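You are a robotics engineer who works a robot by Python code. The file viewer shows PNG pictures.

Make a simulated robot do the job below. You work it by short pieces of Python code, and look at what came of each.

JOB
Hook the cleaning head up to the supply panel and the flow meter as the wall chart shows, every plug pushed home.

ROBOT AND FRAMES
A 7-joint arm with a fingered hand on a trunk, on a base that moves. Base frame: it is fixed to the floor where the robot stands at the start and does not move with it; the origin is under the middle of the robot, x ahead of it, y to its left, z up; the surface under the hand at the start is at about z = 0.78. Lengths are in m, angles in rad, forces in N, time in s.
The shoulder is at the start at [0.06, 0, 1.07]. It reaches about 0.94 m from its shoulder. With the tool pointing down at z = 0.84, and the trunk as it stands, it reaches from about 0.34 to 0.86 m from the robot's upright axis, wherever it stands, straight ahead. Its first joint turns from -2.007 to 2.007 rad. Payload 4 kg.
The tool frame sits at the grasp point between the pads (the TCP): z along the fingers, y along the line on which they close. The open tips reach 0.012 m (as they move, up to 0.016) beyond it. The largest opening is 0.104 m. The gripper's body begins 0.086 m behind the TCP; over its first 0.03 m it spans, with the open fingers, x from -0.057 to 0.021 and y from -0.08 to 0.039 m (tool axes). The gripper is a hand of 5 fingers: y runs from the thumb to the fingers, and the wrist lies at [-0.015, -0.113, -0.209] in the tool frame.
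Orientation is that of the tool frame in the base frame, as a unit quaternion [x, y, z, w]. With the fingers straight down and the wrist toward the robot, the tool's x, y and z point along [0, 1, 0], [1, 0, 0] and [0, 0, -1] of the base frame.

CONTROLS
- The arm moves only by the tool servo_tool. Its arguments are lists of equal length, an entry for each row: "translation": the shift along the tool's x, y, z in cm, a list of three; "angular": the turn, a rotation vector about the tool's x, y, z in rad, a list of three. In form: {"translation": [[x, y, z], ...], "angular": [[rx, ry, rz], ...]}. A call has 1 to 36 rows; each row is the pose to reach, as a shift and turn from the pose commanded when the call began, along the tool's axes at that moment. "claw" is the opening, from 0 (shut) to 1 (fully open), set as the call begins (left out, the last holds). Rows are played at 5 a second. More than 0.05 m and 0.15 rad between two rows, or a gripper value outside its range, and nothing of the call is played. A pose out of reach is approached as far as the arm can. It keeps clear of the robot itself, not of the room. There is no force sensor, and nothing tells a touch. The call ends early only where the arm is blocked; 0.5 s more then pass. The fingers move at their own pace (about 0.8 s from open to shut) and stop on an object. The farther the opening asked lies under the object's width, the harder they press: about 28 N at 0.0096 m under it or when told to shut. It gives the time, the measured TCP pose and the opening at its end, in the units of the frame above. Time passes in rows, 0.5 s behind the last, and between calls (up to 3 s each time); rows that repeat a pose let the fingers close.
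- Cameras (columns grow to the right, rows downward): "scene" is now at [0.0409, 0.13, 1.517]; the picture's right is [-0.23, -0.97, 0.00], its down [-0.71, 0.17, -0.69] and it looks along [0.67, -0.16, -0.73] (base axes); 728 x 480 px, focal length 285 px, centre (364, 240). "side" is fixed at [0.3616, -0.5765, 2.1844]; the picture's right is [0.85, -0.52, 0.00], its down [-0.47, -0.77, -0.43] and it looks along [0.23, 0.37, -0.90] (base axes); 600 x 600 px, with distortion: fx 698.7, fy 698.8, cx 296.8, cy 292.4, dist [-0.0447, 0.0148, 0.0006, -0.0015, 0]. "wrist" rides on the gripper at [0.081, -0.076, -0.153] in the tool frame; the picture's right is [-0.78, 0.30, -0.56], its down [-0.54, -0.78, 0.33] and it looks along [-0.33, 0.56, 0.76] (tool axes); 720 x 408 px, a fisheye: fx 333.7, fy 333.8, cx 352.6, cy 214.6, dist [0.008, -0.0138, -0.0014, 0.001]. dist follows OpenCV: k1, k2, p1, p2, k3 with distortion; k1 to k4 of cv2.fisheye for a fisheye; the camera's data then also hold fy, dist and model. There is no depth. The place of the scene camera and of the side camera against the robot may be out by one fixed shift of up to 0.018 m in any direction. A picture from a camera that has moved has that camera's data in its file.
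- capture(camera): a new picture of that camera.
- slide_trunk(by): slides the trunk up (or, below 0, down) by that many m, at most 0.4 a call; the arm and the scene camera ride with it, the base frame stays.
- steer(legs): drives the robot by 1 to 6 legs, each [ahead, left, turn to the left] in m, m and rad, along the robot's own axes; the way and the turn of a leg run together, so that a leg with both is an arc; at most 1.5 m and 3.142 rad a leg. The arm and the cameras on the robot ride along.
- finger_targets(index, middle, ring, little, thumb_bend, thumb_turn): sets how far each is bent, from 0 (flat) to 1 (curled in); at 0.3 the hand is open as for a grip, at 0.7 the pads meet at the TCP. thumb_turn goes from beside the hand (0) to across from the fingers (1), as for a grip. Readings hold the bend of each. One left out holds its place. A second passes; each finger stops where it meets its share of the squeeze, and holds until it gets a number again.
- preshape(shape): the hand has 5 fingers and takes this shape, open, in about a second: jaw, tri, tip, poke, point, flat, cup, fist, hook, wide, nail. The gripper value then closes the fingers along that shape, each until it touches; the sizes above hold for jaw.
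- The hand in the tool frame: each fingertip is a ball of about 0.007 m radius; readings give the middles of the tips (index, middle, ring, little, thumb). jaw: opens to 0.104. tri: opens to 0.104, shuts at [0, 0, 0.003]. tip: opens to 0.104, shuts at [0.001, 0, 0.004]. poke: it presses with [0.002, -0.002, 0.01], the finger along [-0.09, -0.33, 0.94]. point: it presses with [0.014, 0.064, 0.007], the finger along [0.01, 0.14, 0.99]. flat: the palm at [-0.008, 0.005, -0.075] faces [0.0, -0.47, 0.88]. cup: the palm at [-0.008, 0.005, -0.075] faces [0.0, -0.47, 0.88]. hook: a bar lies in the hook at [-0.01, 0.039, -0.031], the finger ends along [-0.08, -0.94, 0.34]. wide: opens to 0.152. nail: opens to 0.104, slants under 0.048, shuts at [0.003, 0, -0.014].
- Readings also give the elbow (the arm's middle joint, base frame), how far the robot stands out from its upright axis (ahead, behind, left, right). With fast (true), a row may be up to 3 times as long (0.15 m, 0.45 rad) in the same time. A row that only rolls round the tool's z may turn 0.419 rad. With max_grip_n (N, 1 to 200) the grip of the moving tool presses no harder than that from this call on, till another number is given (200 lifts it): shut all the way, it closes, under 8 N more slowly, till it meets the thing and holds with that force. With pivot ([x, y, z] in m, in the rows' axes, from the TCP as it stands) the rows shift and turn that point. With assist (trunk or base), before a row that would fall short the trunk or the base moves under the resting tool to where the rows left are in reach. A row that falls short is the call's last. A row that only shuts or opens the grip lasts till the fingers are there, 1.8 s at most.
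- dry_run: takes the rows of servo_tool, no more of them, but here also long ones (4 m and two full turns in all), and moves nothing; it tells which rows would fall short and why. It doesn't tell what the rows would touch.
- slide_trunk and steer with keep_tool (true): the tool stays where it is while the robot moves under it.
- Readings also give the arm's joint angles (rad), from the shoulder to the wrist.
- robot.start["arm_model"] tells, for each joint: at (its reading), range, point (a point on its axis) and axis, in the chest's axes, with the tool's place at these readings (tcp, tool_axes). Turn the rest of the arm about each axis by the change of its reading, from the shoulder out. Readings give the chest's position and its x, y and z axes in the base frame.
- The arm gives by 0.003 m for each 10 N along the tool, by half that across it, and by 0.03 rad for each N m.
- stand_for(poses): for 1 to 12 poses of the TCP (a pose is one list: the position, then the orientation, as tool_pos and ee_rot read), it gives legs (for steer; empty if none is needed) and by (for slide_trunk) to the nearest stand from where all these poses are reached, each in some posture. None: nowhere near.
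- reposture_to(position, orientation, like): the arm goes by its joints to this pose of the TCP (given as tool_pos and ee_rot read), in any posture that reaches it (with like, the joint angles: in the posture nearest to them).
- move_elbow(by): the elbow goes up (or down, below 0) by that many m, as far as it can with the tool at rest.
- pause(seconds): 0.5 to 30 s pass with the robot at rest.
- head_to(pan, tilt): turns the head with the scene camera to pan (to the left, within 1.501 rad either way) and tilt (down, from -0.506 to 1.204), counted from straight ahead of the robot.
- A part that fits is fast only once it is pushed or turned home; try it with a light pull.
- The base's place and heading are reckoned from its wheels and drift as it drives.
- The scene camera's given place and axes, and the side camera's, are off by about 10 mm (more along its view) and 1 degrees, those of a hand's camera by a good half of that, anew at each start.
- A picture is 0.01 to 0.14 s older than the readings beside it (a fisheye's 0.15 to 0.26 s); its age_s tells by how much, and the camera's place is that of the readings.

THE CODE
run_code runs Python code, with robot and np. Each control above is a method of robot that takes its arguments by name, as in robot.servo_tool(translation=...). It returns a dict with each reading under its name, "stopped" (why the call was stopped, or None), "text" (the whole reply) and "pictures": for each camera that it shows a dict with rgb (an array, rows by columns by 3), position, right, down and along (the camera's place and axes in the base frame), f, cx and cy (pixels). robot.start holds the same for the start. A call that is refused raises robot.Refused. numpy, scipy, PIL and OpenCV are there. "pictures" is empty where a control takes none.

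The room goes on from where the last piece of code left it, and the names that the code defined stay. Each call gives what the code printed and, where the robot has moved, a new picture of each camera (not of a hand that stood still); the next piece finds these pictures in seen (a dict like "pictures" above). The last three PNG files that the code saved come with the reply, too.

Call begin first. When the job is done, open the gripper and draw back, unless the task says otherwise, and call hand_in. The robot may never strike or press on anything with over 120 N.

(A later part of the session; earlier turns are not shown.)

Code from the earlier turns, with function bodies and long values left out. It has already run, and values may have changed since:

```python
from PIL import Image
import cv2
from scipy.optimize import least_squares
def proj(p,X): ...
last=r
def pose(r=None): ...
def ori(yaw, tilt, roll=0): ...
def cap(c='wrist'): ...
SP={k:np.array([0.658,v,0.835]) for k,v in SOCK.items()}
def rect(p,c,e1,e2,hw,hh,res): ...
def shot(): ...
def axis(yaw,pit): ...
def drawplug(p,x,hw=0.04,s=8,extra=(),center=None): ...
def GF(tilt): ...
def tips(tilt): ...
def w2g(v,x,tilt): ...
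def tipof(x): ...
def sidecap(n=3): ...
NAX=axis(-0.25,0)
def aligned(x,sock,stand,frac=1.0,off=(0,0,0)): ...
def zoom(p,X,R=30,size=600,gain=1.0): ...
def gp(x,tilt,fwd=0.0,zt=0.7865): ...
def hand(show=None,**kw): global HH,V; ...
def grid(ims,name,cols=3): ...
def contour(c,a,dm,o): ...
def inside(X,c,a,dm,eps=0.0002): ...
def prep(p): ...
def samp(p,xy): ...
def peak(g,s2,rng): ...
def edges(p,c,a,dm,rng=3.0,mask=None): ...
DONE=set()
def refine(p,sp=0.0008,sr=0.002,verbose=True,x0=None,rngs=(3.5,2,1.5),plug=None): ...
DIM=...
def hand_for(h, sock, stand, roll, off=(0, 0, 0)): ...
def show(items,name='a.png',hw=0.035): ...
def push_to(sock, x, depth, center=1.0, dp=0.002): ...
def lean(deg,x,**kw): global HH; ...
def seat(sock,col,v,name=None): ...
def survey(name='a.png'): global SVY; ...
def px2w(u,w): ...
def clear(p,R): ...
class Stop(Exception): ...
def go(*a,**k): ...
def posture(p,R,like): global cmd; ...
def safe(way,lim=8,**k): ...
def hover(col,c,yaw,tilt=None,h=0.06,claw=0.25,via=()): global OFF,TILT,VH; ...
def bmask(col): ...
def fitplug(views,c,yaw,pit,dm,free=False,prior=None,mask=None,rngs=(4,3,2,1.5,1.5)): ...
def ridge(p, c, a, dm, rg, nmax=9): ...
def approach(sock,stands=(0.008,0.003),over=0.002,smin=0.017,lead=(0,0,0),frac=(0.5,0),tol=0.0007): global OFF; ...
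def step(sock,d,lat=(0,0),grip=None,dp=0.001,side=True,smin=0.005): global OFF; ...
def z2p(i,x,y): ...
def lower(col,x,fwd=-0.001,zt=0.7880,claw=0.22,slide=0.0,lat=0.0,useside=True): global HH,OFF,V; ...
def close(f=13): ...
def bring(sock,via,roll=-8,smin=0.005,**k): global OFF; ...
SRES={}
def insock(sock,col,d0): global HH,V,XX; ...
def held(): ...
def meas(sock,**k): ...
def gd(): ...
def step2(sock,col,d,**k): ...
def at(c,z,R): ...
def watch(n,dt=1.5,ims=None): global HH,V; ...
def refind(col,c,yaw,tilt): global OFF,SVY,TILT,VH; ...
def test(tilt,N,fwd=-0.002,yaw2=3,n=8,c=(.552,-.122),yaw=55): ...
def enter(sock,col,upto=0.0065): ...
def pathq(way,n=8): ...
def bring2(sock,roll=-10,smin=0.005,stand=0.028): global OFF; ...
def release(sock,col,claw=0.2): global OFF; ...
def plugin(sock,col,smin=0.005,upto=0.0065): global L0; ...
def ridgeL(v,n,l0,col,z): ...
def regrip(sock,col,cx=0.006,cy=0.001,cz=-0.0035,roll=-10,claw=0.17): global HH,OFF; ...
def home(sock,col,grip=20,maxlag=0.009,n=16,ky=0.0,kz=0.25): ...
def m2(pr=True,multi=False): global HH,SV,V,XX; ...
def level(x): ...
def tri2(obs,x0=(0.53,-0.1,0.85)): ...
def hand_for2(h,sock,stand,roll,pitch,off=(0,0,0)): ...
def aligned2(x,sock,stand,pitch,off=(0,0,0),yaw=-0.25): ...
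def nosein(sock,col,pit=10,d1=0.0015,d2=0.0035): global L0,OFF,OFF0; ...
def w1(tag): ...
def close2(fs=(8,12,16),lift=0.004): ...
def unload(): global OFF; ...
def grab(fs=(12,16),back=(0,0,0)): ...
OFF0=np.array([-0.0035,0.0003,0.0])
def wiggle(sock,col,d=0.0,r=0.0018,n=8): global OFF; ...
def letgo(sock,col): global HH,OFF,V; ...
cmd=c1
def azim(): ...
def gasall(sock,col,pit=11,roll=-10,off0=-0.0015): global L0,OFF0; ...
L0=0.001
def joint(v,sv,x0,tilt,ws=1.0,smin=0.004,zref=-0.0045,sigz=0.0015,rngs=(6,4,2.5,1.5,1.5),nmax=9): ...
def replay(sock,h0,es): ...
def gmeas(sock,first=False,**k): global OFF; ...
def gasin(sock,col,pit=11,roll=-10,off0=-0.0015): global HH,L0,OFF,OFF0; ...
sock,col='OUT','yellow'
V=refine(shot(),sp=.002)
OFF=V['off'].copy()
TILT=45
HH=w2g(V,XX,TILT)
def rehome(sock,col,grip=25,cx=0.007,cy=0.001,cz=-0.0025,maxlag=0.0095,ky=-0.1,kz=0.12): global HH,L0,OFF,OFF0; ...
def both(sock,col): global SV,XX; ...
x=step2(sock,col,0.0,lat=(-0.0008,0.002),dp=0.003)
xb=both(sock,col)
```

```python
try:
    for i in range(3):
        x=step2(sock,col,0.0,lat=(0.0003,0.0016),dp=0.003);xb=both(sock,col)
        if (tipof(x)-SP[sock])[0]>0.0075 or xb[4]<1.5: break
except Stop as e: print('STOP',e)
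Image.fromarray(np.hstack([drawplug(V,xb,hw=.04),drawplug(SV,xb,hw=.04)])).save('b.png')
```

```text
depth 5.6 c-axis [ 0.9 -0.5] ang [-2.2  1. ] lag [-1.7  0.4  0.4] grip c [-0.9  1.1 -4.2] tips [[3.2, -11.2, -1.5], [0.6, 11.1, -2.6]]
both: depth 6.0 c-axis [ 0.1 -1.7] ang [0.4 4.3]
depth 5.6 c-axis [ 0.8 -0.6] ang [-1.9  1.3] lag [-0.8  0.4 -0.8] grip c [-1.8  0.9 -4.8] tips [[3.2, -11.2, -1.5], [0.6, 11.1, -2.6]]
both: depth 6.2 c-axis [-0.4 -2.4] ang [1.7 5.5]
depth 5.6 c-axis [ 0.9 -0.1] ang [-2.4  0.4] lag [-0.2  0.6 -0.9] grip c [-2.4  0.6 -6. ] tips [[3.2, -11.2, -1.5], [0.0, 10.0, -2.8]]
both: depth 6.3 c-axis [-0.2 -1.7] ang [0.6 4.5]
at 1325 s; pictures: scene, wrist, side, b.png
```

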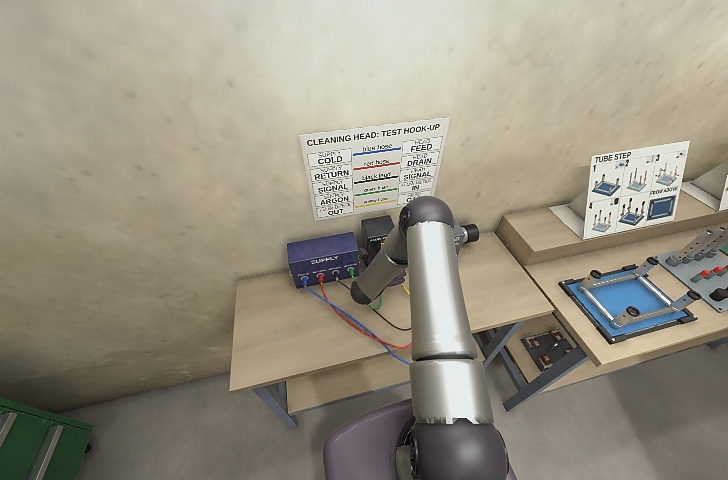

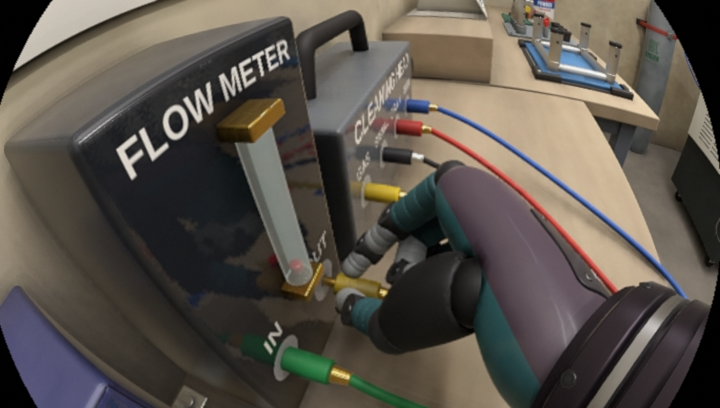

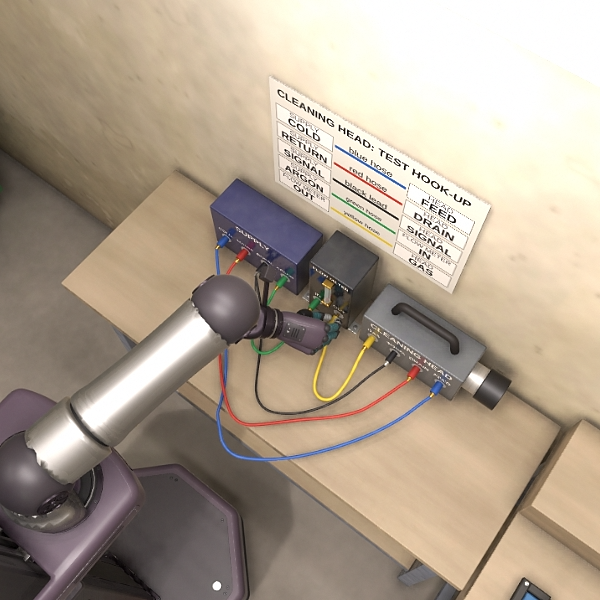

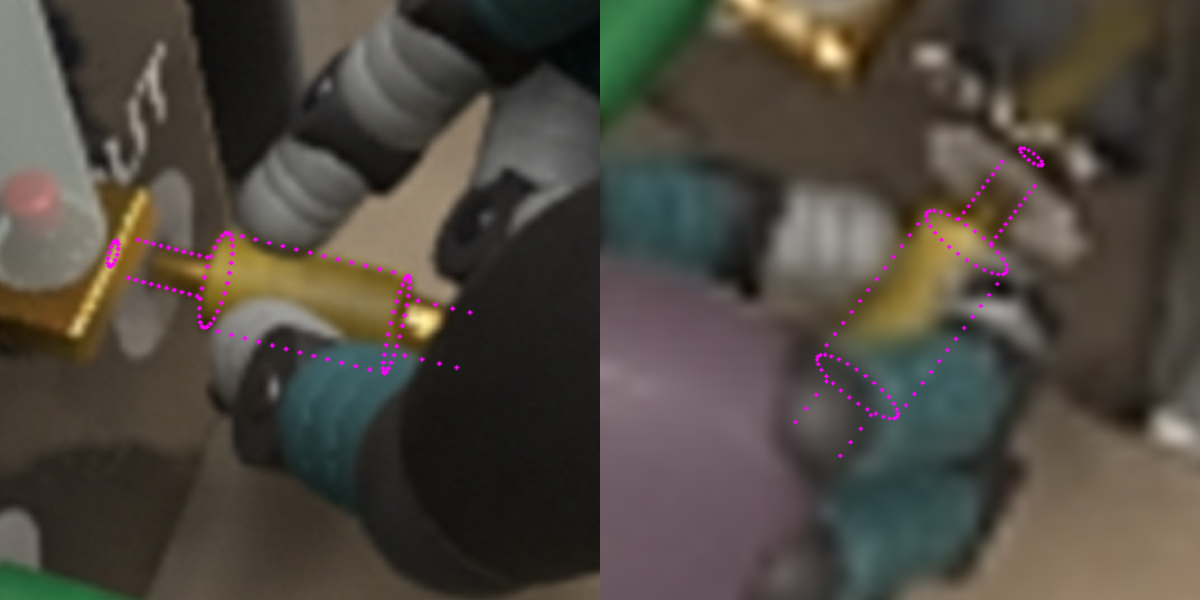

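```python
go((cmd[0]+[-0.001,0,-.0012],None),hold=0,quiet=True)
go((cmd[0],None),claw=0.18,max_grip_n=200,hold=3,quiet=True)
OFF=np.r_[pose()[0]-cmd[0],0,0,0];V=refine(shot(),sp=.002,verbose=False);OFF=V['off'].copy()
HH=w2g(V,np.r_[SP[sock]+NAX*(0.0058-0.0275),-.25,0,DIM[col]],TILT)
x=regrip(sock,col,cx=0.0065,cy=0.0008,cz=0.0005);xb=both(sock,col);hb=w2g(V,xb,TILT);print('true grip c',(hb[:3]*1000).round(1),hb[3:5].round(1))
Image.fromarray(np.hstack([drawplug(V,xb,hw=.04),drawplug(SV,xb,hw=.04)])).save('b.png')
```

```text
open: depth 6.0 grip c [ 4.7  0.3 -0.5] off [2.9 1.1 0.6 5.  0.5 3.2]
tips [[2.6, -15.9, -2.9], [2.4, 16.9, -2.1]] gap 0.0171 [0.62, 0.93, 0.95, 0.96, 0.63, 1.0]
both: depth 6.2 c-axis [-0.2 -0.7] ang [-0.3  2.3]
true grip c [ 5.   0.  -1.1] [-0.6  2.2]
at 1330 s; pictures: scene, wrist, side, b.png
```

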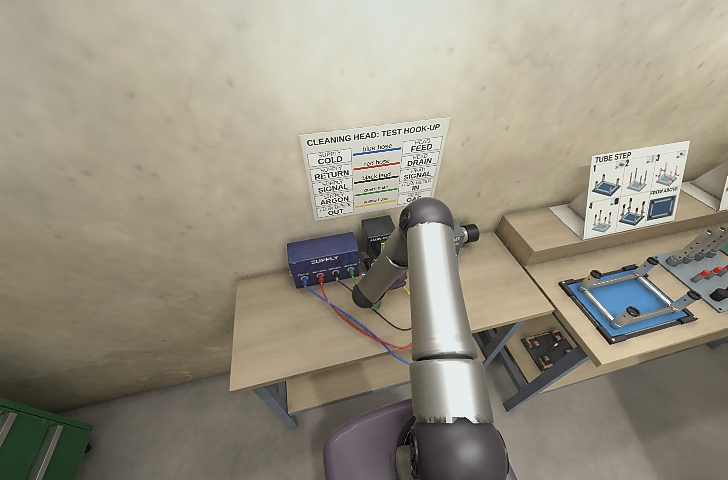

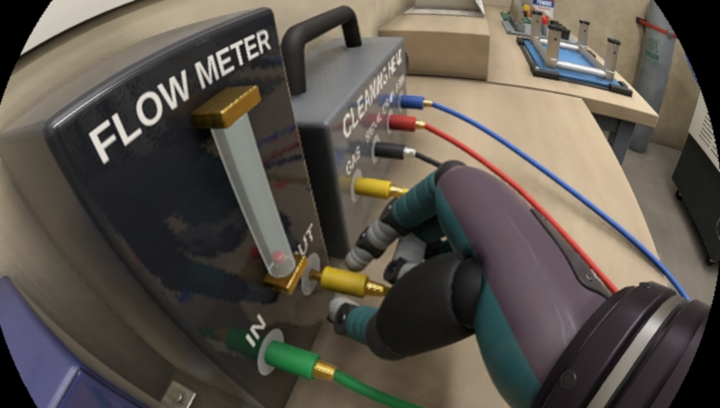

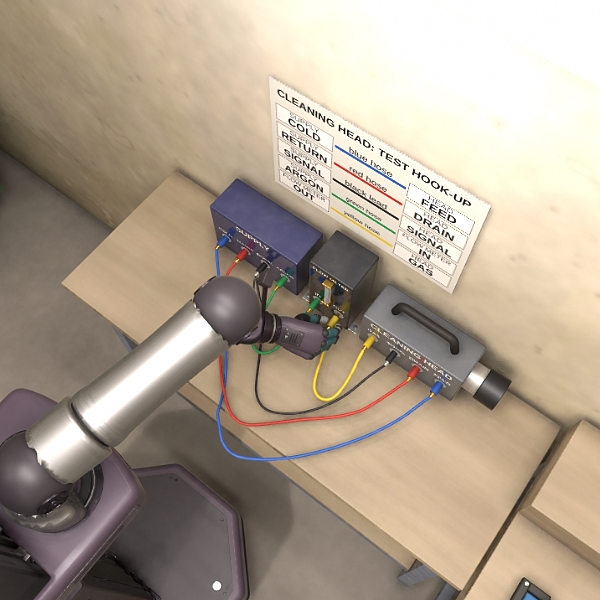

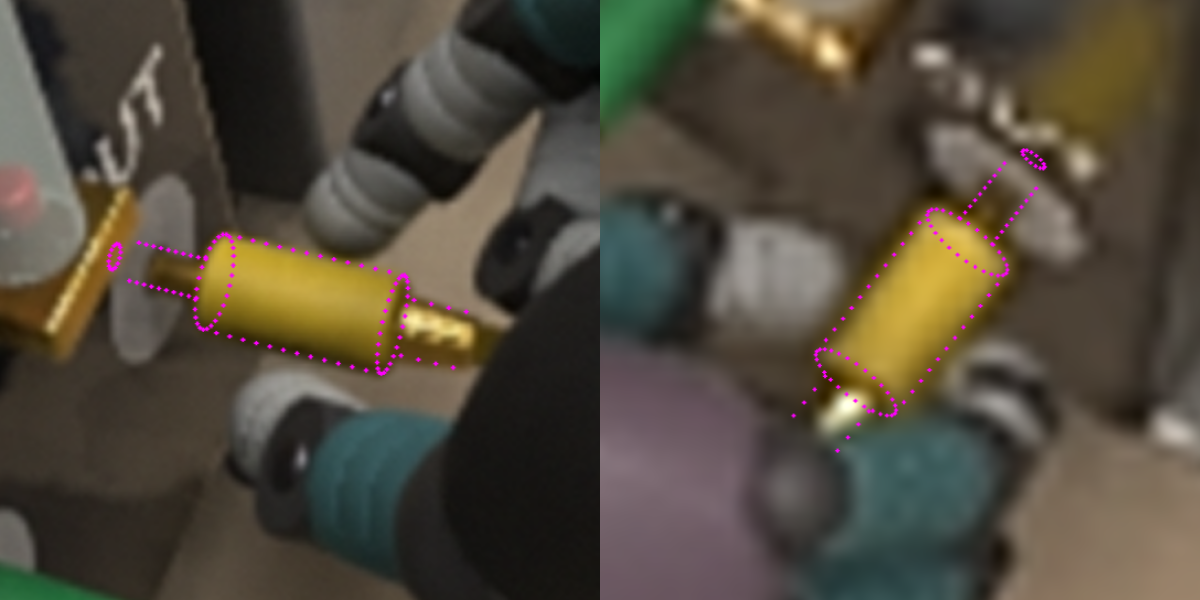

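```python
M=cmd[1]@GF(TILT).T
go((cmd[0]+M@np.array([-.0012,-.0013,0.0002]),None),hold=0,quiet=True);HH[:3]+=[.0012,.0013,-.0002]
OFF0=OFF[:3].copy();L0=OFF0[0]
go((cmd[0],None),claw=0.0,max_grip_n=8,hold=3,quiet=True);tips(TILT)
x=step2(sock,col,0.0,grip=16);xb=both(sock,col)
for i in range(2):
    c=((x[:3]+xb[:3])/2-SP[sock])[1:]
    if np.abs(c).max()<0.0004: break
    x=step2(sock,col,0.0,lat=np.clip(-c*1.2,-.0012,.0012),dp=0.003);xb=both(sock,col)
for i in range(3):
    c=((x[:3]+xb[:3])/2-SP[sock])[1:]
    x=step2(sock,col,0.0015,lat=np.clip(-c,-.0008,.0008),dp=0.003);xb=both(sock,col)
Image.fromarray(np.hstack([drawplug(V,xb,hw=.04),drawplug(SV,xb,hw=.04)])).save('b.png')
```

```text
tips [[3.5, -10.8, -3.1], [2.5, 12.9, -3.3]] gap 0.0102 [0.66, 1.0, 1.0, 1.0, 0.66, 1.0]
depth 5.9 c-axis [0.5 0.2] ang [-2.1  0.1] lag [ 1.3  0.9 -0.5] grip c [7.6 1.8 0.9] tips [[3.6, -9.4, -1.9], [2.5, 12.9, -3.3]]
both: depth 6.1 c-axis [0.3 0. ] ang [-1.7  0.7]
depth 5.9 c-axis [0.6 0.2] ang [-1.9 -0.1] lag [ 1.2  1.6 -0.3] grip c [7.6 1.8 0.7] tips [[3.6, -9.4, -1.9], [2.5, 12.9, -3.3]]
both: depth 6.0 c-axis [ 0.4 -0.1] ang [-1.6  0.7]
depth 6.0 c-axis [0.3 0. ] ang [-1.1  0.2] lag [ 1.2  1.9 -0.2] grip c [7.7 1.9 0.5] tips [[3.6, -9.4, -1.9], [2.5, 12.9, -3.3]]
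both: depth 6.2 c-axis [ 0.  -0.4] ang [-0.7  1.5]
depth 6.1 c-axis [-0.2 -0.1] ang [0.2 0.5] lag [-0.3  1.7 -0.3] grip c [7.8 1.8 0.2] tips [[3.6, -9.4, -1.9], [2.5, 12.9, -3.3]]
both: depth 6.4 c-axis [-0.6 -0.8] ang [1.  2.7]
depth 5.9 c-axis [-0.5  0.3] ang [ 0.7 -0.4] lag [-1.1  0.7 -0.2] grip c [6.9 2.1 0.2] tips [[3.6, -9.4, -1.9], [1.3, 12.9, -3.3]]
both: depth 6.0 c-axis [-0.7  0.2] ang [ 0.5 -0. ]
depth 6.3 c-axis [-1.  -0.1] ang [2.1 0.6] lag [-2.1 -0.1  0.2] grip c [ 6.8  1.9 -0.4] tips [[3.6, -9.4, -1.9], [1.3, 12.9, -3.3]]
both: depth 6.4 c-axis [-1.1 -0.2] ang [2.1 1.1]
at 1336 s; pictures: scene, wrist, side, b.png
```

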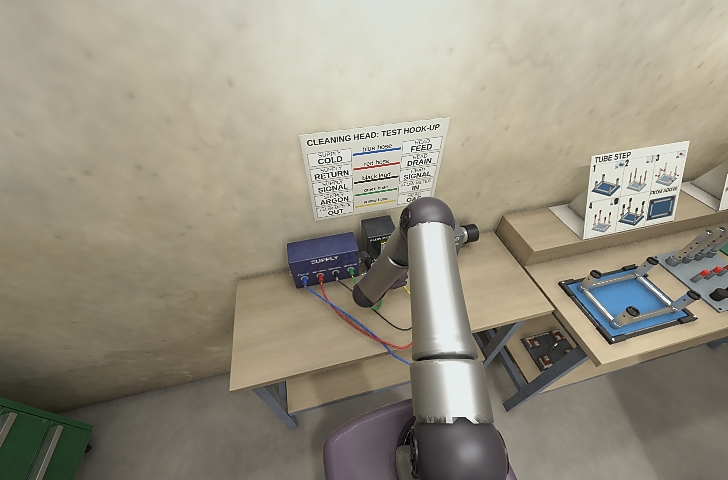

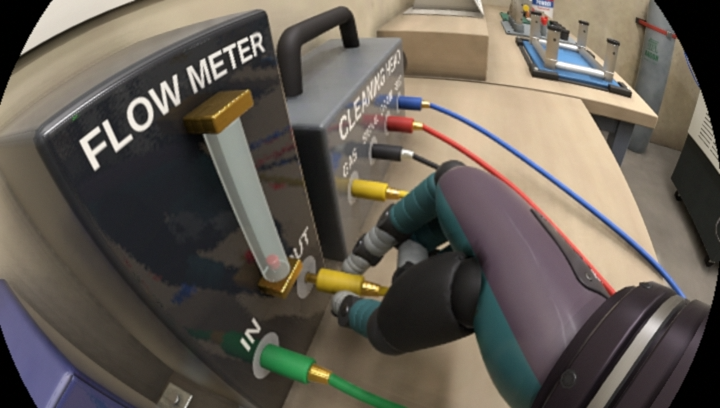

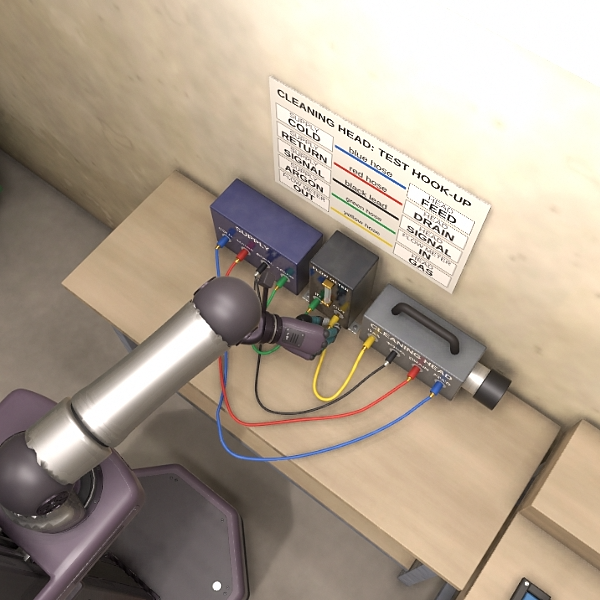

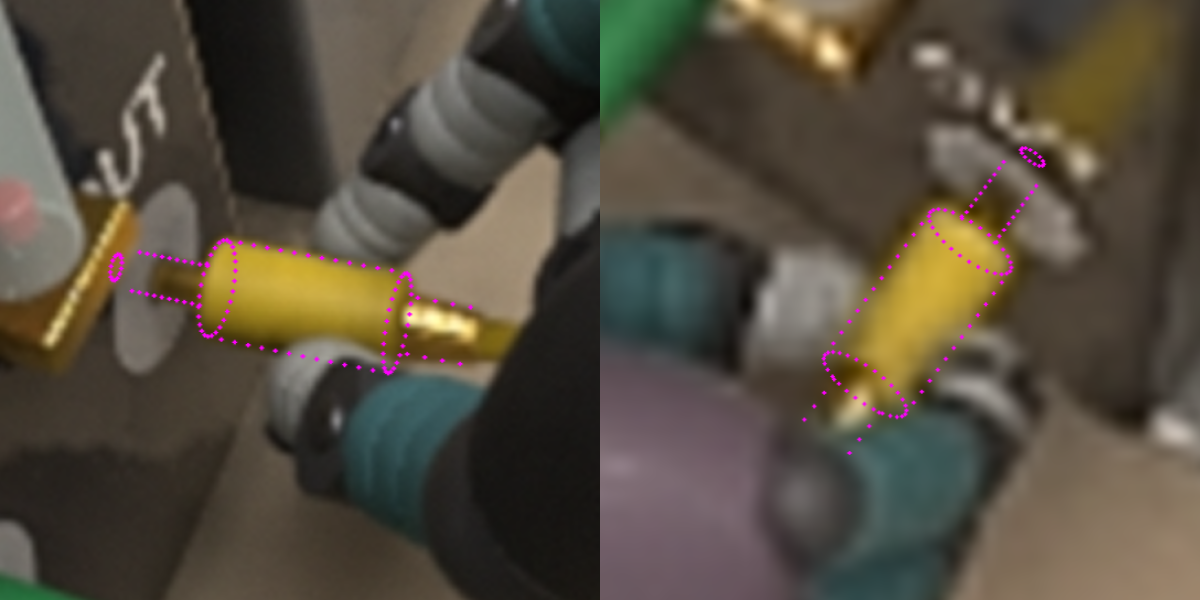

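```python
OFF0=np.array([0.0013,0.0006,-0.0003]);L0=OFF0[0]
def steer_in(n,grip=None,maxlag=0.006):
    global xb
    x=XX
    for i in range(n):
        c=((x[:3]+xb[:3])/2-SP[sock])[1:];lag=OFF0[0]-V['off'][0];d=(tipof(x)-SP[sock])[0]
        if d>0.0098: break
        st=0.0012 if (lag<maxlag and np.abs(c).max()<0.0008) else 0.0003 if lag<maxlag else 0.0
        x=step2(sock,col,st,lat=np.clip(-c*1.3,-.0013,.0013),dp=0.003,grip=grip);xb=both(sock,col)
        if HH[0]<0.001 or abs(HH[2]+.002)>.004: break
    return x
try: x=steer_in(5,grip=20)
except Stop as e: print('STOP',e)
Image.fromarray(np.hstack([drawplug(V,xb,hw=.04),drawplug(SV,xb,hw=.04)])).save('b.png')
```

```text
depth 6.6 c-axis [-0.9  0.2] ang [ 1.5 -0. ] lag [-1.8 -1.1  0.1] grip c [ 6.5  1.7 -0.2] tips [[3.6, -9.4, -1.9], [0.4, 11.9, -2.1]]
both: depth 6.4 c-axis [-0.6  0.6] ang [ 0.3 -1.1]
depth 7.6 c-axis [-0.7  0.2] ang [0.9 0.1] lag [-2.1 -1.1  0.6] grip c [ 6.6  1.  -0.3] tips [[2.9, -11.0, -2.6], [0.4, 11.9, -2.1]]
both: depth 7.5 c-axis [-0.5  0.3] ang [ 0.3 -0.1]
depth 7.5 c-axis [-0.3  0.1] ang [ 0.4 -0. ] lag [-3.1 -1.5  0.5] grip c [6.3 1.  0.1] tips [[2.9, -11.0, -2.6], [0.2, 10.4, -2.1]]
both: depth 7.6 c-axis [-0.4 -0.1] ang [0.9 0.6]
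depth 7.9 c-axis [-0.1 -0.1] ang [-0.1  0.6] lag [-4.  -1.4  0.2] grip c [ 6.3  0.5 -0.1] tips [[2.9, -11.0, -2.6], [0.2, 10.4, -2.1]]
both: depth 8.3 c-axis [-0.7 -1. ] ang [2.1 3.9]
depth 7.9 c-axis [0.  0.1] ang [-0.6  0.2] lag [-4.6 -1.7 -0.4] grip c [5.8 0.5 0.1] tips [[2.9, -11.0, -2.6], [0.2, 10.4, -2.1]]
both: depth 8.0 c-axis [-0.1 -0.1] ang [-0.3  0.9]
at 1339 s; pictures: scene, wrist, side, b.png
```

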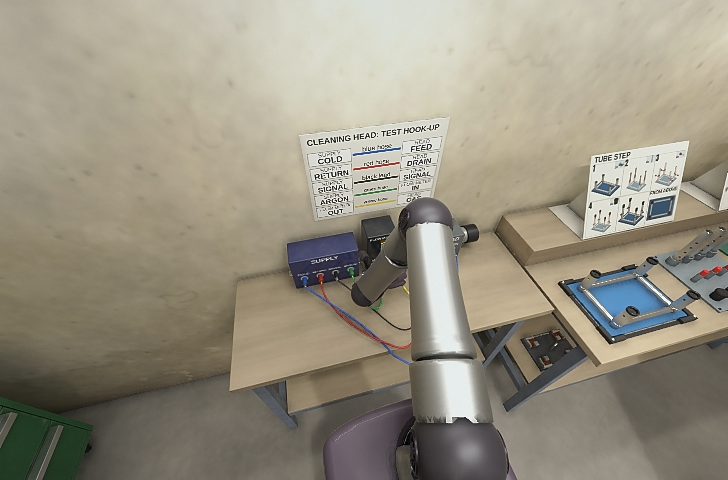

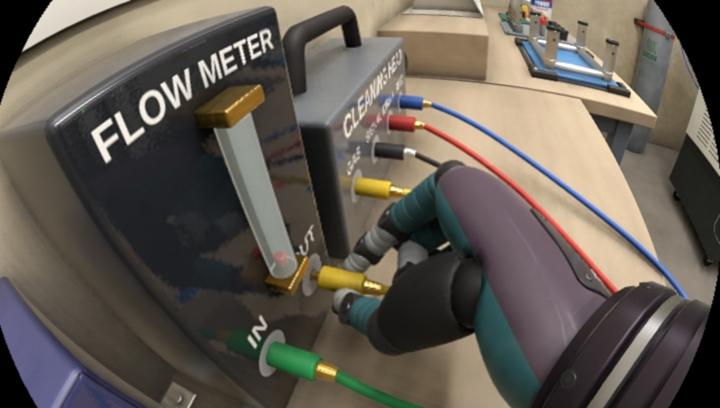

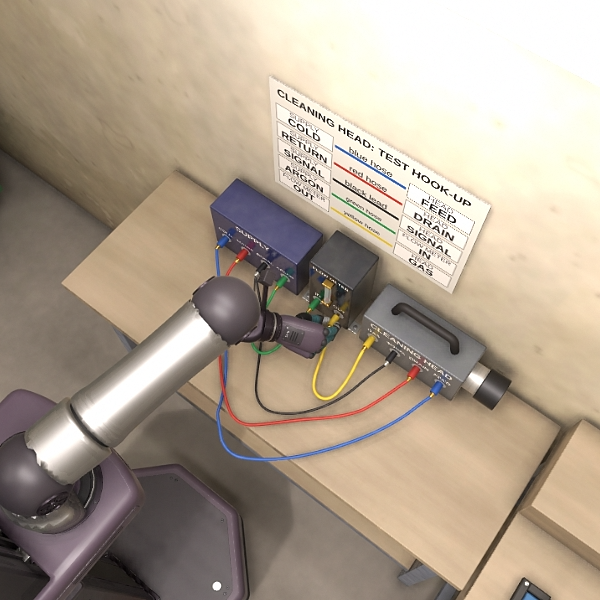

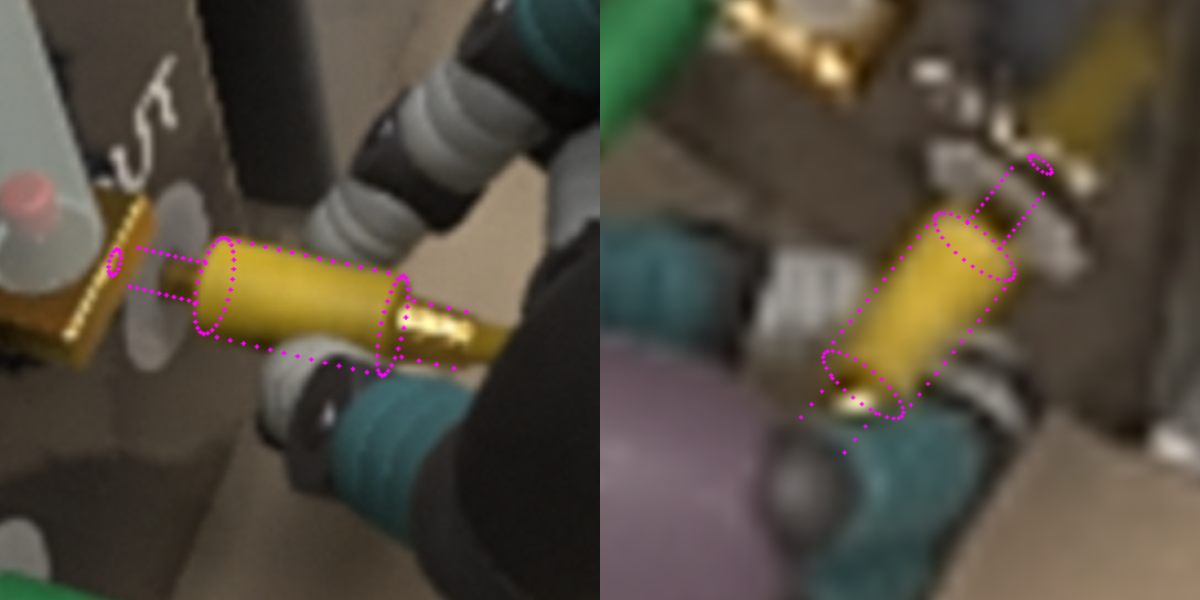

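```python
try:
    x=step2(sock,col,0.0012,lat=(0,-0.0003),grip=25,dp=0.003)
    for i in range(3):
        d=(tipof(x)-SP[sock])[0];lag=OFF0[0]-V['off'][0]
        if d>0.0125 or HH[0]<0.001: break
        x=wiggle(sock,col,0.0015 if lag<0.0075 else 0.0,r=0.0015)
    xb=both(sock,col)
except Stop as e: print('STOP',e)
Image.fromarray(np.hstack([drawplug(V,XX,hw=.04),zoom(sidecap(),SP[sock],22)])).save('b.png')
```

```text
depth 8.6 c-axis [-0.  0.] ang [-0.5  0.4] lag [-5.4 -1.6  0.1] grip c [ 6.1  0.4 -0.2] tips [[2.9, -11.0, -2.6], [0.2, 10.4, -2.1]]
wiggle depth 10.4 c-axis [0.2 0.2] ang [-1.1 -0.2] lag [-5.3 -1.3  0.2] grip c [ 6.2  0.3 -0.2] tips [[2.9, -11.0, -2.6], [1.6, 10.5, -1.1]]
wiggle depth 14.2 c-axis [ 0.4 -0.1] ang [-1.8  0.5] lag [-3.3 -1.1 -0.2] grip c [ 6.6  0.3 -0.1] tips [[2.9, -11.0, -2.6], [1.6, 10.5, -1.1]]
both: depth 14.3 c-axis [ 0.2 -0.4] ang [-0.8  2.6]
at 1344 s; pictures: scene, wrist, side, b.png
```

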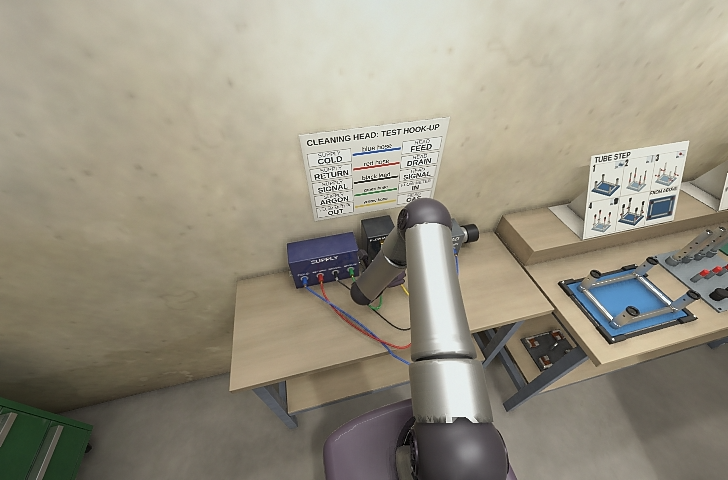

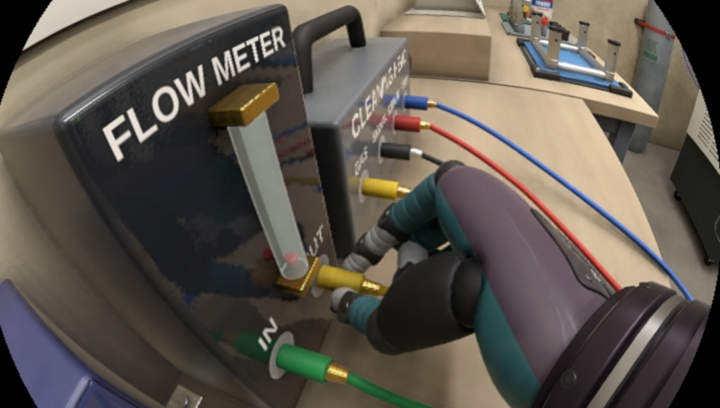

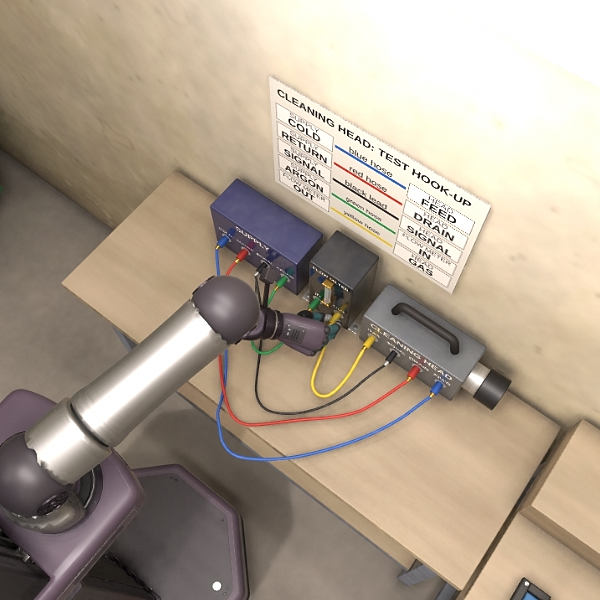

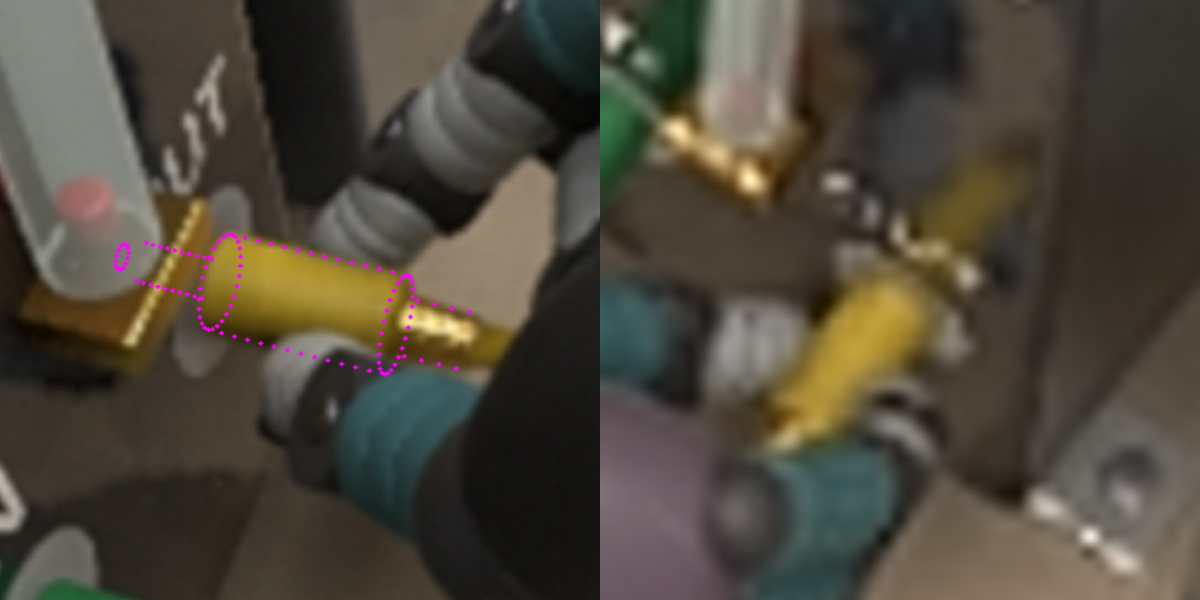

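```python
x=step2(sock,col,0.0015,lat=(-.0004,0),dp=0.002)
x=step2(sock,col,0.0015,dp=0.002)
L0=0.0013
try: release('OUT','yellow')
except Stop as e:
    print(e);go((cmd[0],None),claw=0.2,max_grip_n=200,hold=3,quiet=True);go((cmd[0]+[-.025,0,.025],None),dp=0.01,quiet=True)
print(DONE)
```

```text
depth 14.3 c-axis [0.4 0. ] ang [-2.   0.1] lag [-4.6 -0.9  0.1] grip c [ 6.5  0.5 -0.1] tips [[2.9, -11.0, -2.6], [1.6, 10.5, -1.1]]
depth 15.7 c-axis [0.1 0. ] ang [-1.3  0.2] lag [-5.8 -1.1  0.2] grip c [ 7.6  0.5 -0.2] tips [[2.9, -11.0, -2.6], [1.6, 10.5, -1.1]]
depth 15.0 c-axis [0.1 0.1] ang [-1.2 -0. ] lag [ 1.8 -0.9  0. ] grip c [ 8.4  0.2 -0. ] tips [[3.7, -11.0, -1.6], [2.8, 12.7, -0.3]]
refine ['IN', 'OUT', 'GAS', 'HSIG', 'DRAIN', 'FEED'] [ 0.7  0.3 -0.2  1.9  5.   2. ] med 0.14
OUT gap body-ring mm -0.8 [-0.4  0.1] 0.36 29
{'DRAIN', 'HSIG', 'SSIG', 'COLD', 'RETURN', 'GAS', 'FEED', 'IN', 'ARGON', 'OUT'}
at 1349 s; pictures: scene, wrist, side, b.png
```

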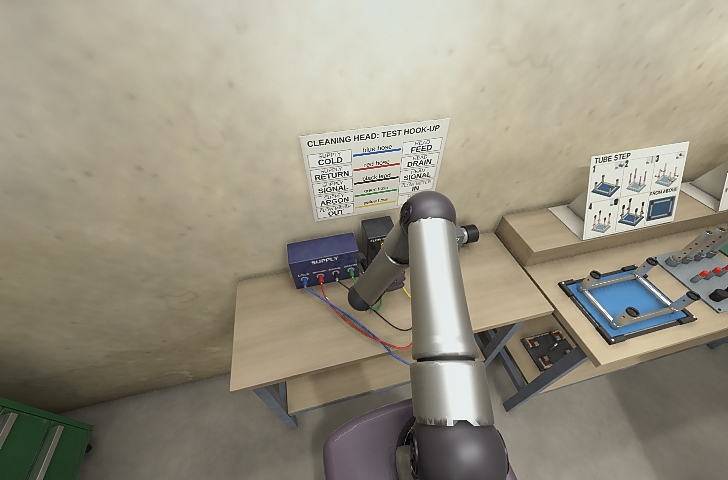

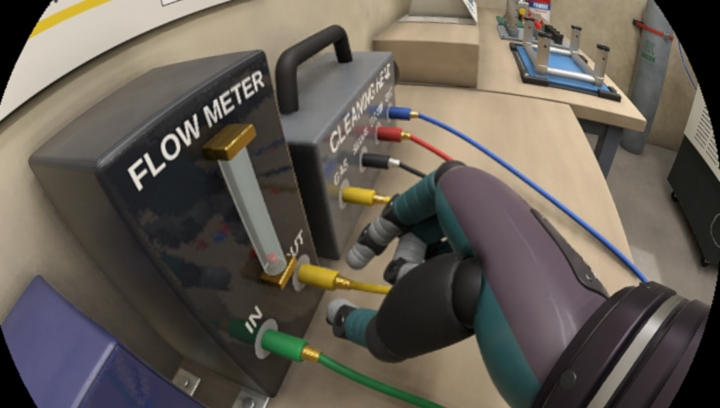

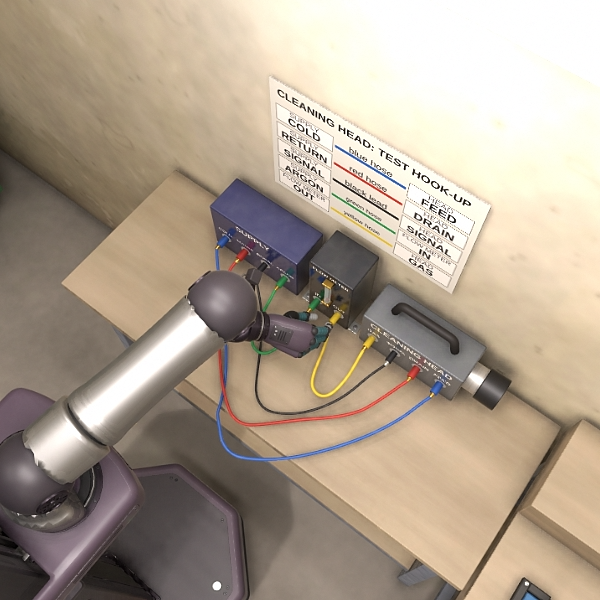

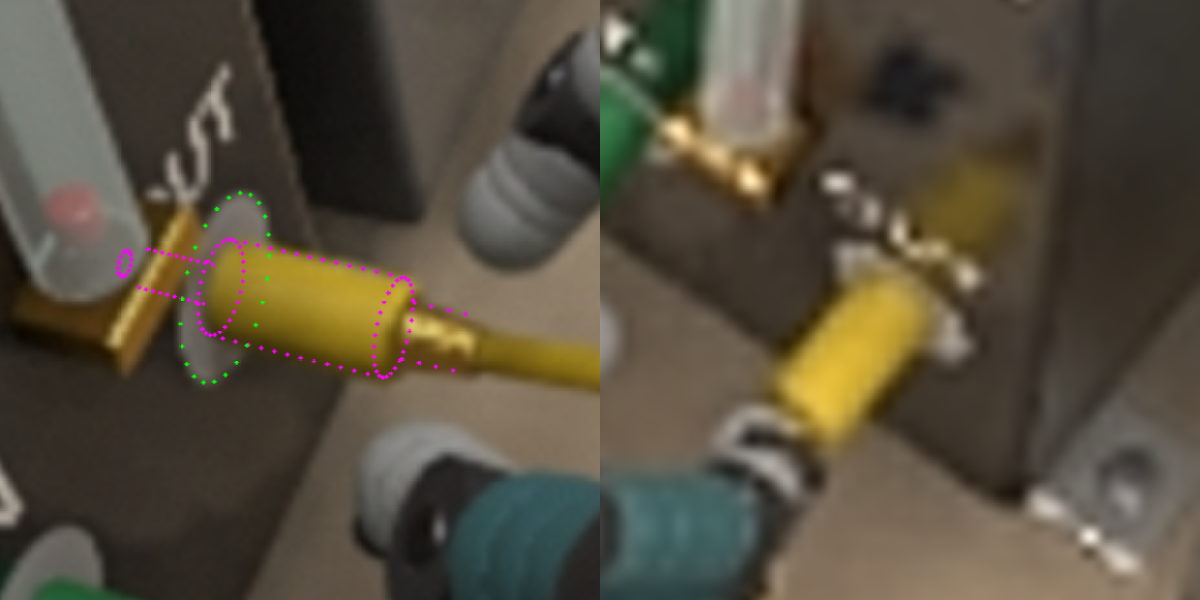

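```python
COL=dict(COLD='blue',RETURN='red',SSIG='black',ARGON='green',IN='green',OUT='yellow',GAS='yellow',HSIG='black',DRAIN='red',FEED='blue')
Rv=ori(0,22,-5);camo=Rv@np.array([.081,-.076,-.153]);print(camo)
poses=[np.array([0.632,lc,1.045])-camo for lc in (-0.50,-0.38,-0.25,-0.12,-0.02)]
for p in poses: print(p,clear(p,Rv))
pathq([(cmd[0]+[-.02,0,.04],cmd[1])]+[(p,Rv) for p in poses])
```

```text
[0.0178 0.0907 0.1649]
[ 0.6142 -0.5907  0.8801] [ 92.  42.  74.  53.  70. 118.  39.  35.]
[ 0.6142 -0.4707  0.8801] [ 61.  43.  57.  53.  70. 108.  39.  35.]
[ 0.6142 -0.3407  0.8801] [ 79.  42.  54.  32.  40. 130.  25.  28.]
[ 0.6142 -0.2107  0.8801] [ 94.  43.  66.  49.  63. 139.  41.  37.]
[ 0.6142 -0.1107  0.8801] [ 94.  43.  66.  49.  63. 147.  41.  37.]
  q [-0.1   1.11  0.    1.86  1.06 -1.02  0.73] err 0.0
  q [ 0.4   1.13  0.    1.46  1.38 -0.52 -0.26] err 0.0
  q [ 0.16  1.08  0.    1.59  1.48 -0.65 -0.13] err 0.0
  q [-0.12  1.07  0.    1.61  1.72 -0.78 -0.11] err 0.0
  q [-0.38  1.12  0.    1.48  1.98 -0.92 -0.16] err 0.0
  q [-0.56  1.19  0.    1.29  2.16 -1.06 -0.23] err 0.0
  min|q6| 0.52 maxstep 0.3
at 1349 s; pictures: none, as the robot has not moved
```

```python
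safe((cmd[0]+[-.02,0,.035],None),dp=0.02,quiet=True)
VS={}
for i in (1,0,2,3,4):
    safe([(poses[i]+[-.02,0,.01],Rv),(poses[i],Rv)] if i!=2 else [(poses[0]+[-.025,0,.015],Rv),(poses[2]+[-.025,0,.015],Rv),(poses[2],Rv)],dp=0.025,hold=1,quiet=True,lim=10)
    OFF=np.r_[pose()[0]-cmd[0],0,0,0]
    p=shot();ps=[p]+[cap() for k in range(2)];p['rgb']=np.mean([q['rgb'] for q in ps],0).round().astype(np.uint8)
    VS[i]=refine(p,sp=.0012)
use=dict(COLD=4,RETURN=4,SSIG=3,ARGON=3,IN=2,OUT=1,GAS=1,HSIG=0,DRAIN=0,FEED=0)
ims=[]
for s,i in use.items():
    v=VS[i];c=SP[s]-NAX*0.015;d=c-v['position'];d/=np.linalg.norm(d);up=np.cross(NAX,d);up/=np.linalg.norm(up)
    im=rect(v,c,tuple(-NAX),tuple(up),.028,.016,.0001);im=np.clip(im*1.25,0,255).astype(np.uint8).copy()
    for q in (0,0.025): 
        u=int(round((0.028-0.015+q)/.0001));cv2.line(im,(u,0),(u,40),(255,0,255),1);cv2.line(im,(u,im.shape[0]-40),(u,im.shape[0]),(255,0,255),1)
    cv2.putText(im,s,(400,30),0,.9,(255,255,255),2);ims.append(im)
ims+= [np.zeros_like(ims[0])]*2
Image.fromarray(np.vstack([np.hstack(ims[i:i+3]) for i in range(0,12,3)])).save('a.png')
```

```text
refine ['GAS', 'HSIG', 'DRAIN'] [ 1.6  0.5 -0.1  0.3  0.2  1.6] med 0.28
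refine ['HSIG', 'DRAIN', 'FEED'] [ 2.   0.7 -1.8 -0.3 -0.1  3.6] med 0.27
refine ['IN', 'GAS'] [ 1.   0.7  0.8 -0.5 -0.   3.3] med 0.35
refine ['RETURN', 'SSIG', 'ARGON', 'IN'] [ 0.8  1.5  0.1 -0.2 -0.2  1.8] med 0.19
refine ['COLD', 'RETURN', 'SSIG', 'ARGON'] [-0.2  0.9  0.5 -0.3 -0.2  2.5] med 0.26
at 1364 s; pictures: scene, wrist, side, a.png
```

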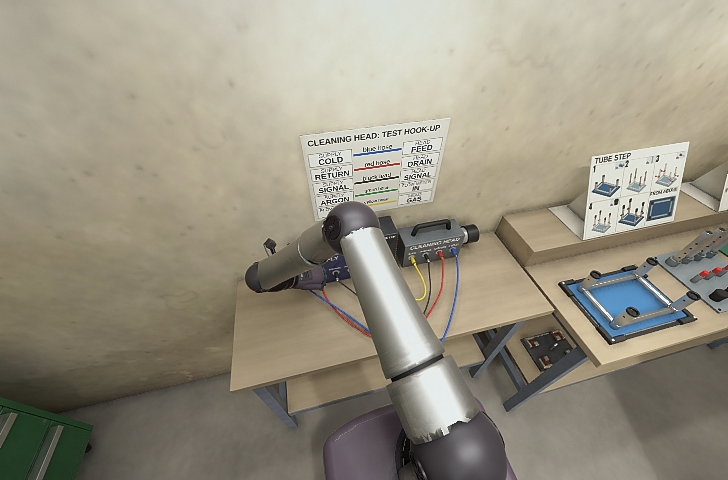

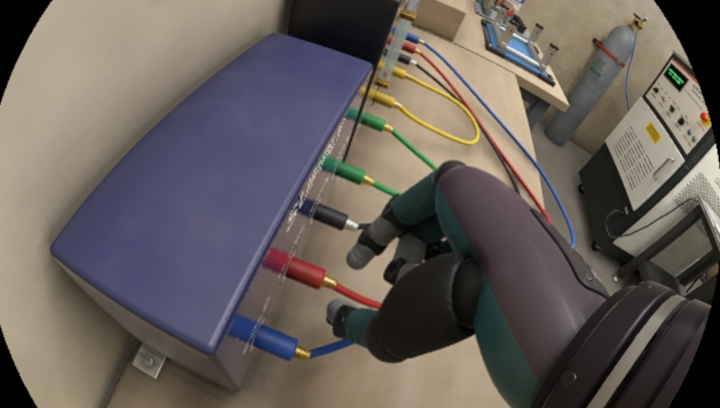

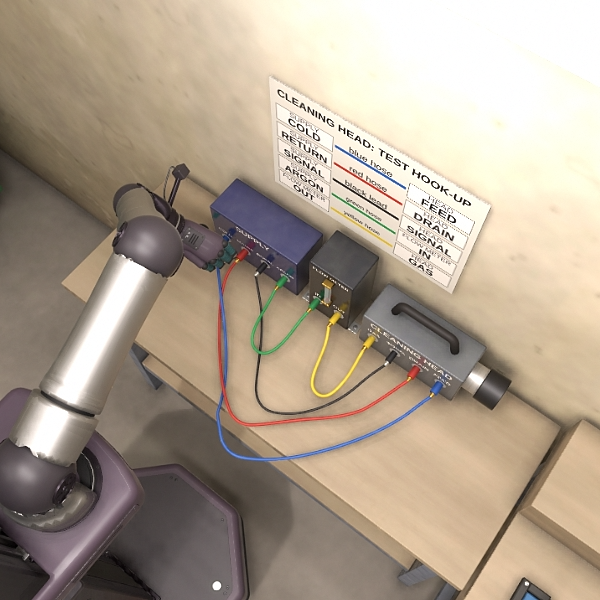

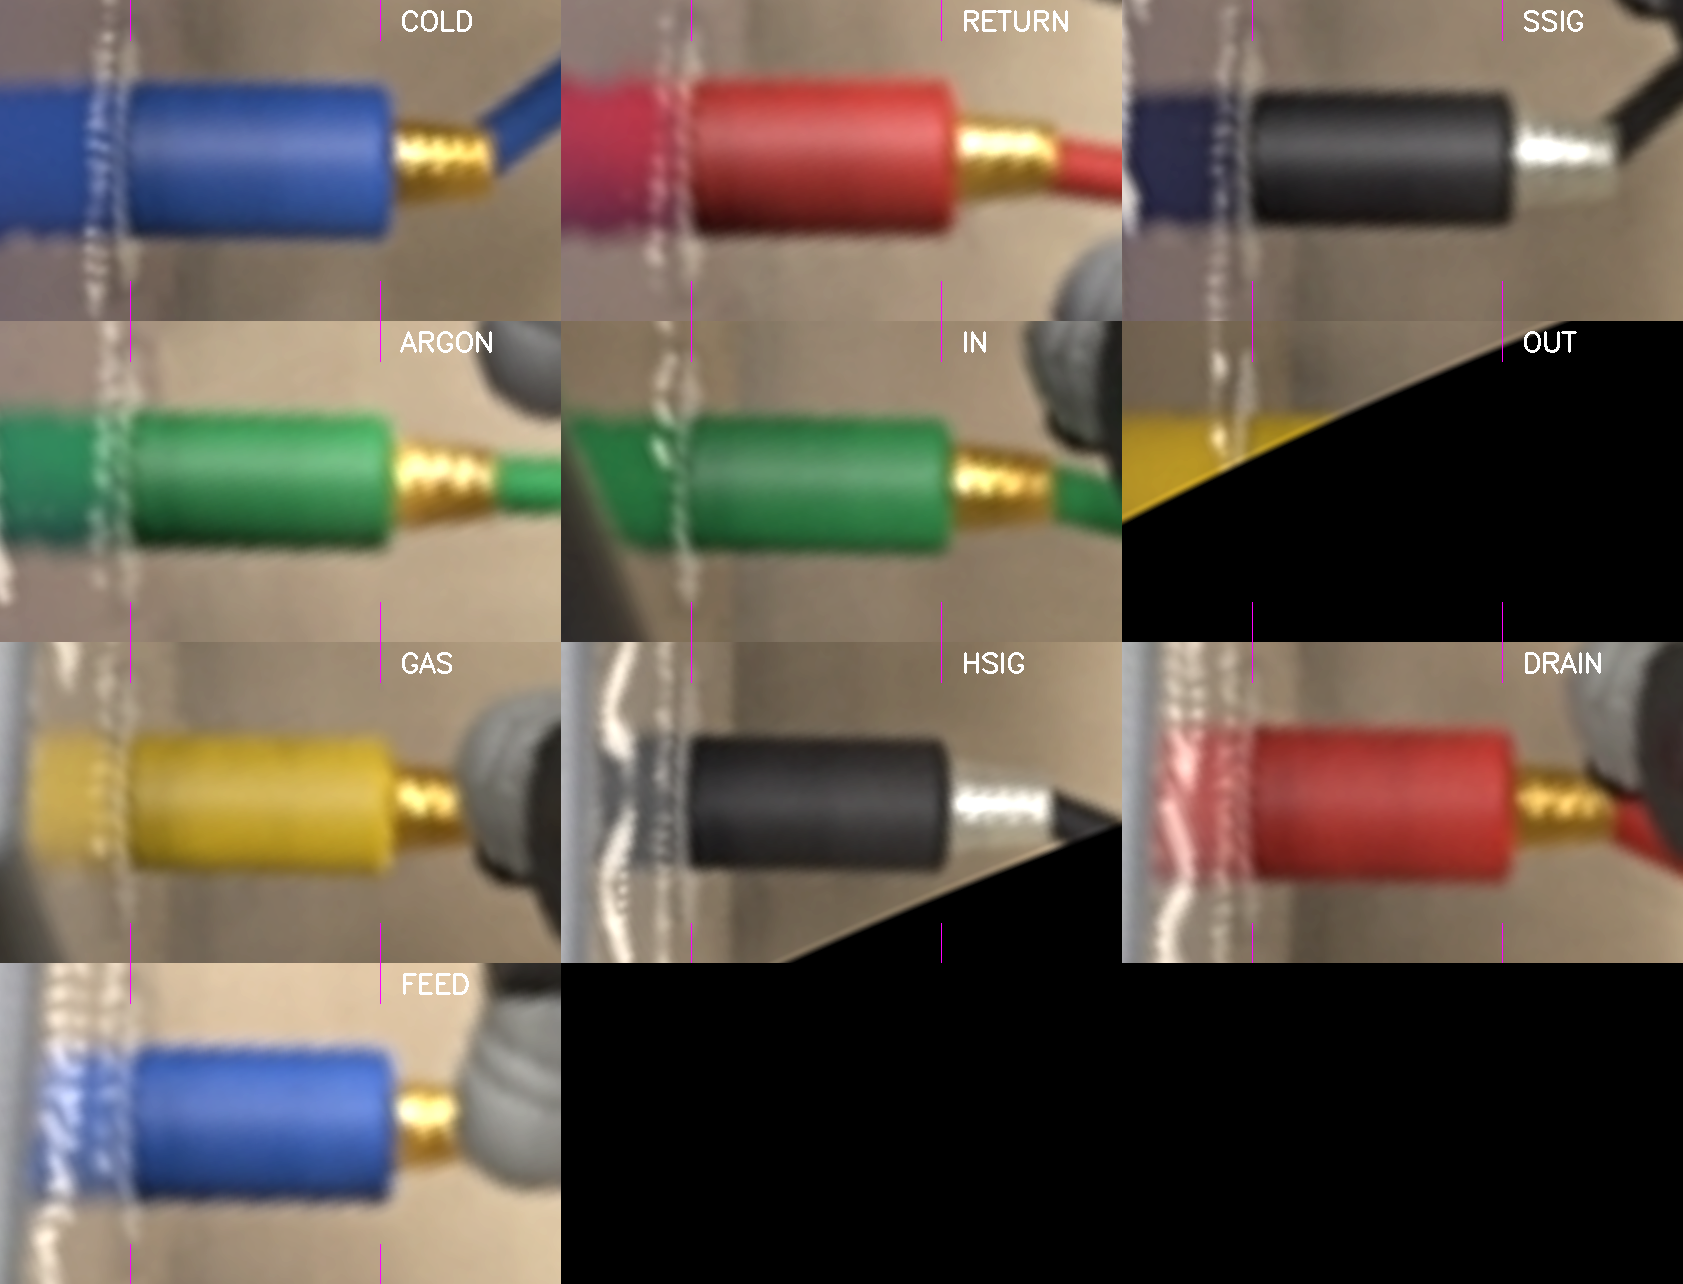

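```python
rows=[]
for name in SP:
    tiles=[]
    for i in range(5):
        v=VS[i]
        uv=proj(v,SP[name])[0]
        t=rect(v,SP[name]-NAX*0.008,-NAX,np.array([0,0,1.]) if False else np.cross(-NAX, (SP[name]-v['position'])/np.linalg.norm(SP[name]-v['position']))*-1,.028,.016,.0002)
        t=np.clip(t*1.3,0,255).astype(np.uint8).copy()
        cv2.putText(t,'%s %d'%(name,i),(3,14),0,.45,(255,255,0),1)
        tiles.append(t)
    rows.append(np.hstack(tiles))
Image.fromarray(np.vstack(rows[:5])).save('a.png')
Image.fromarray(np.vstack(rows[5:])).save('b.png')
```

```text
at 1364 s; pictures: a.png, b.png
```

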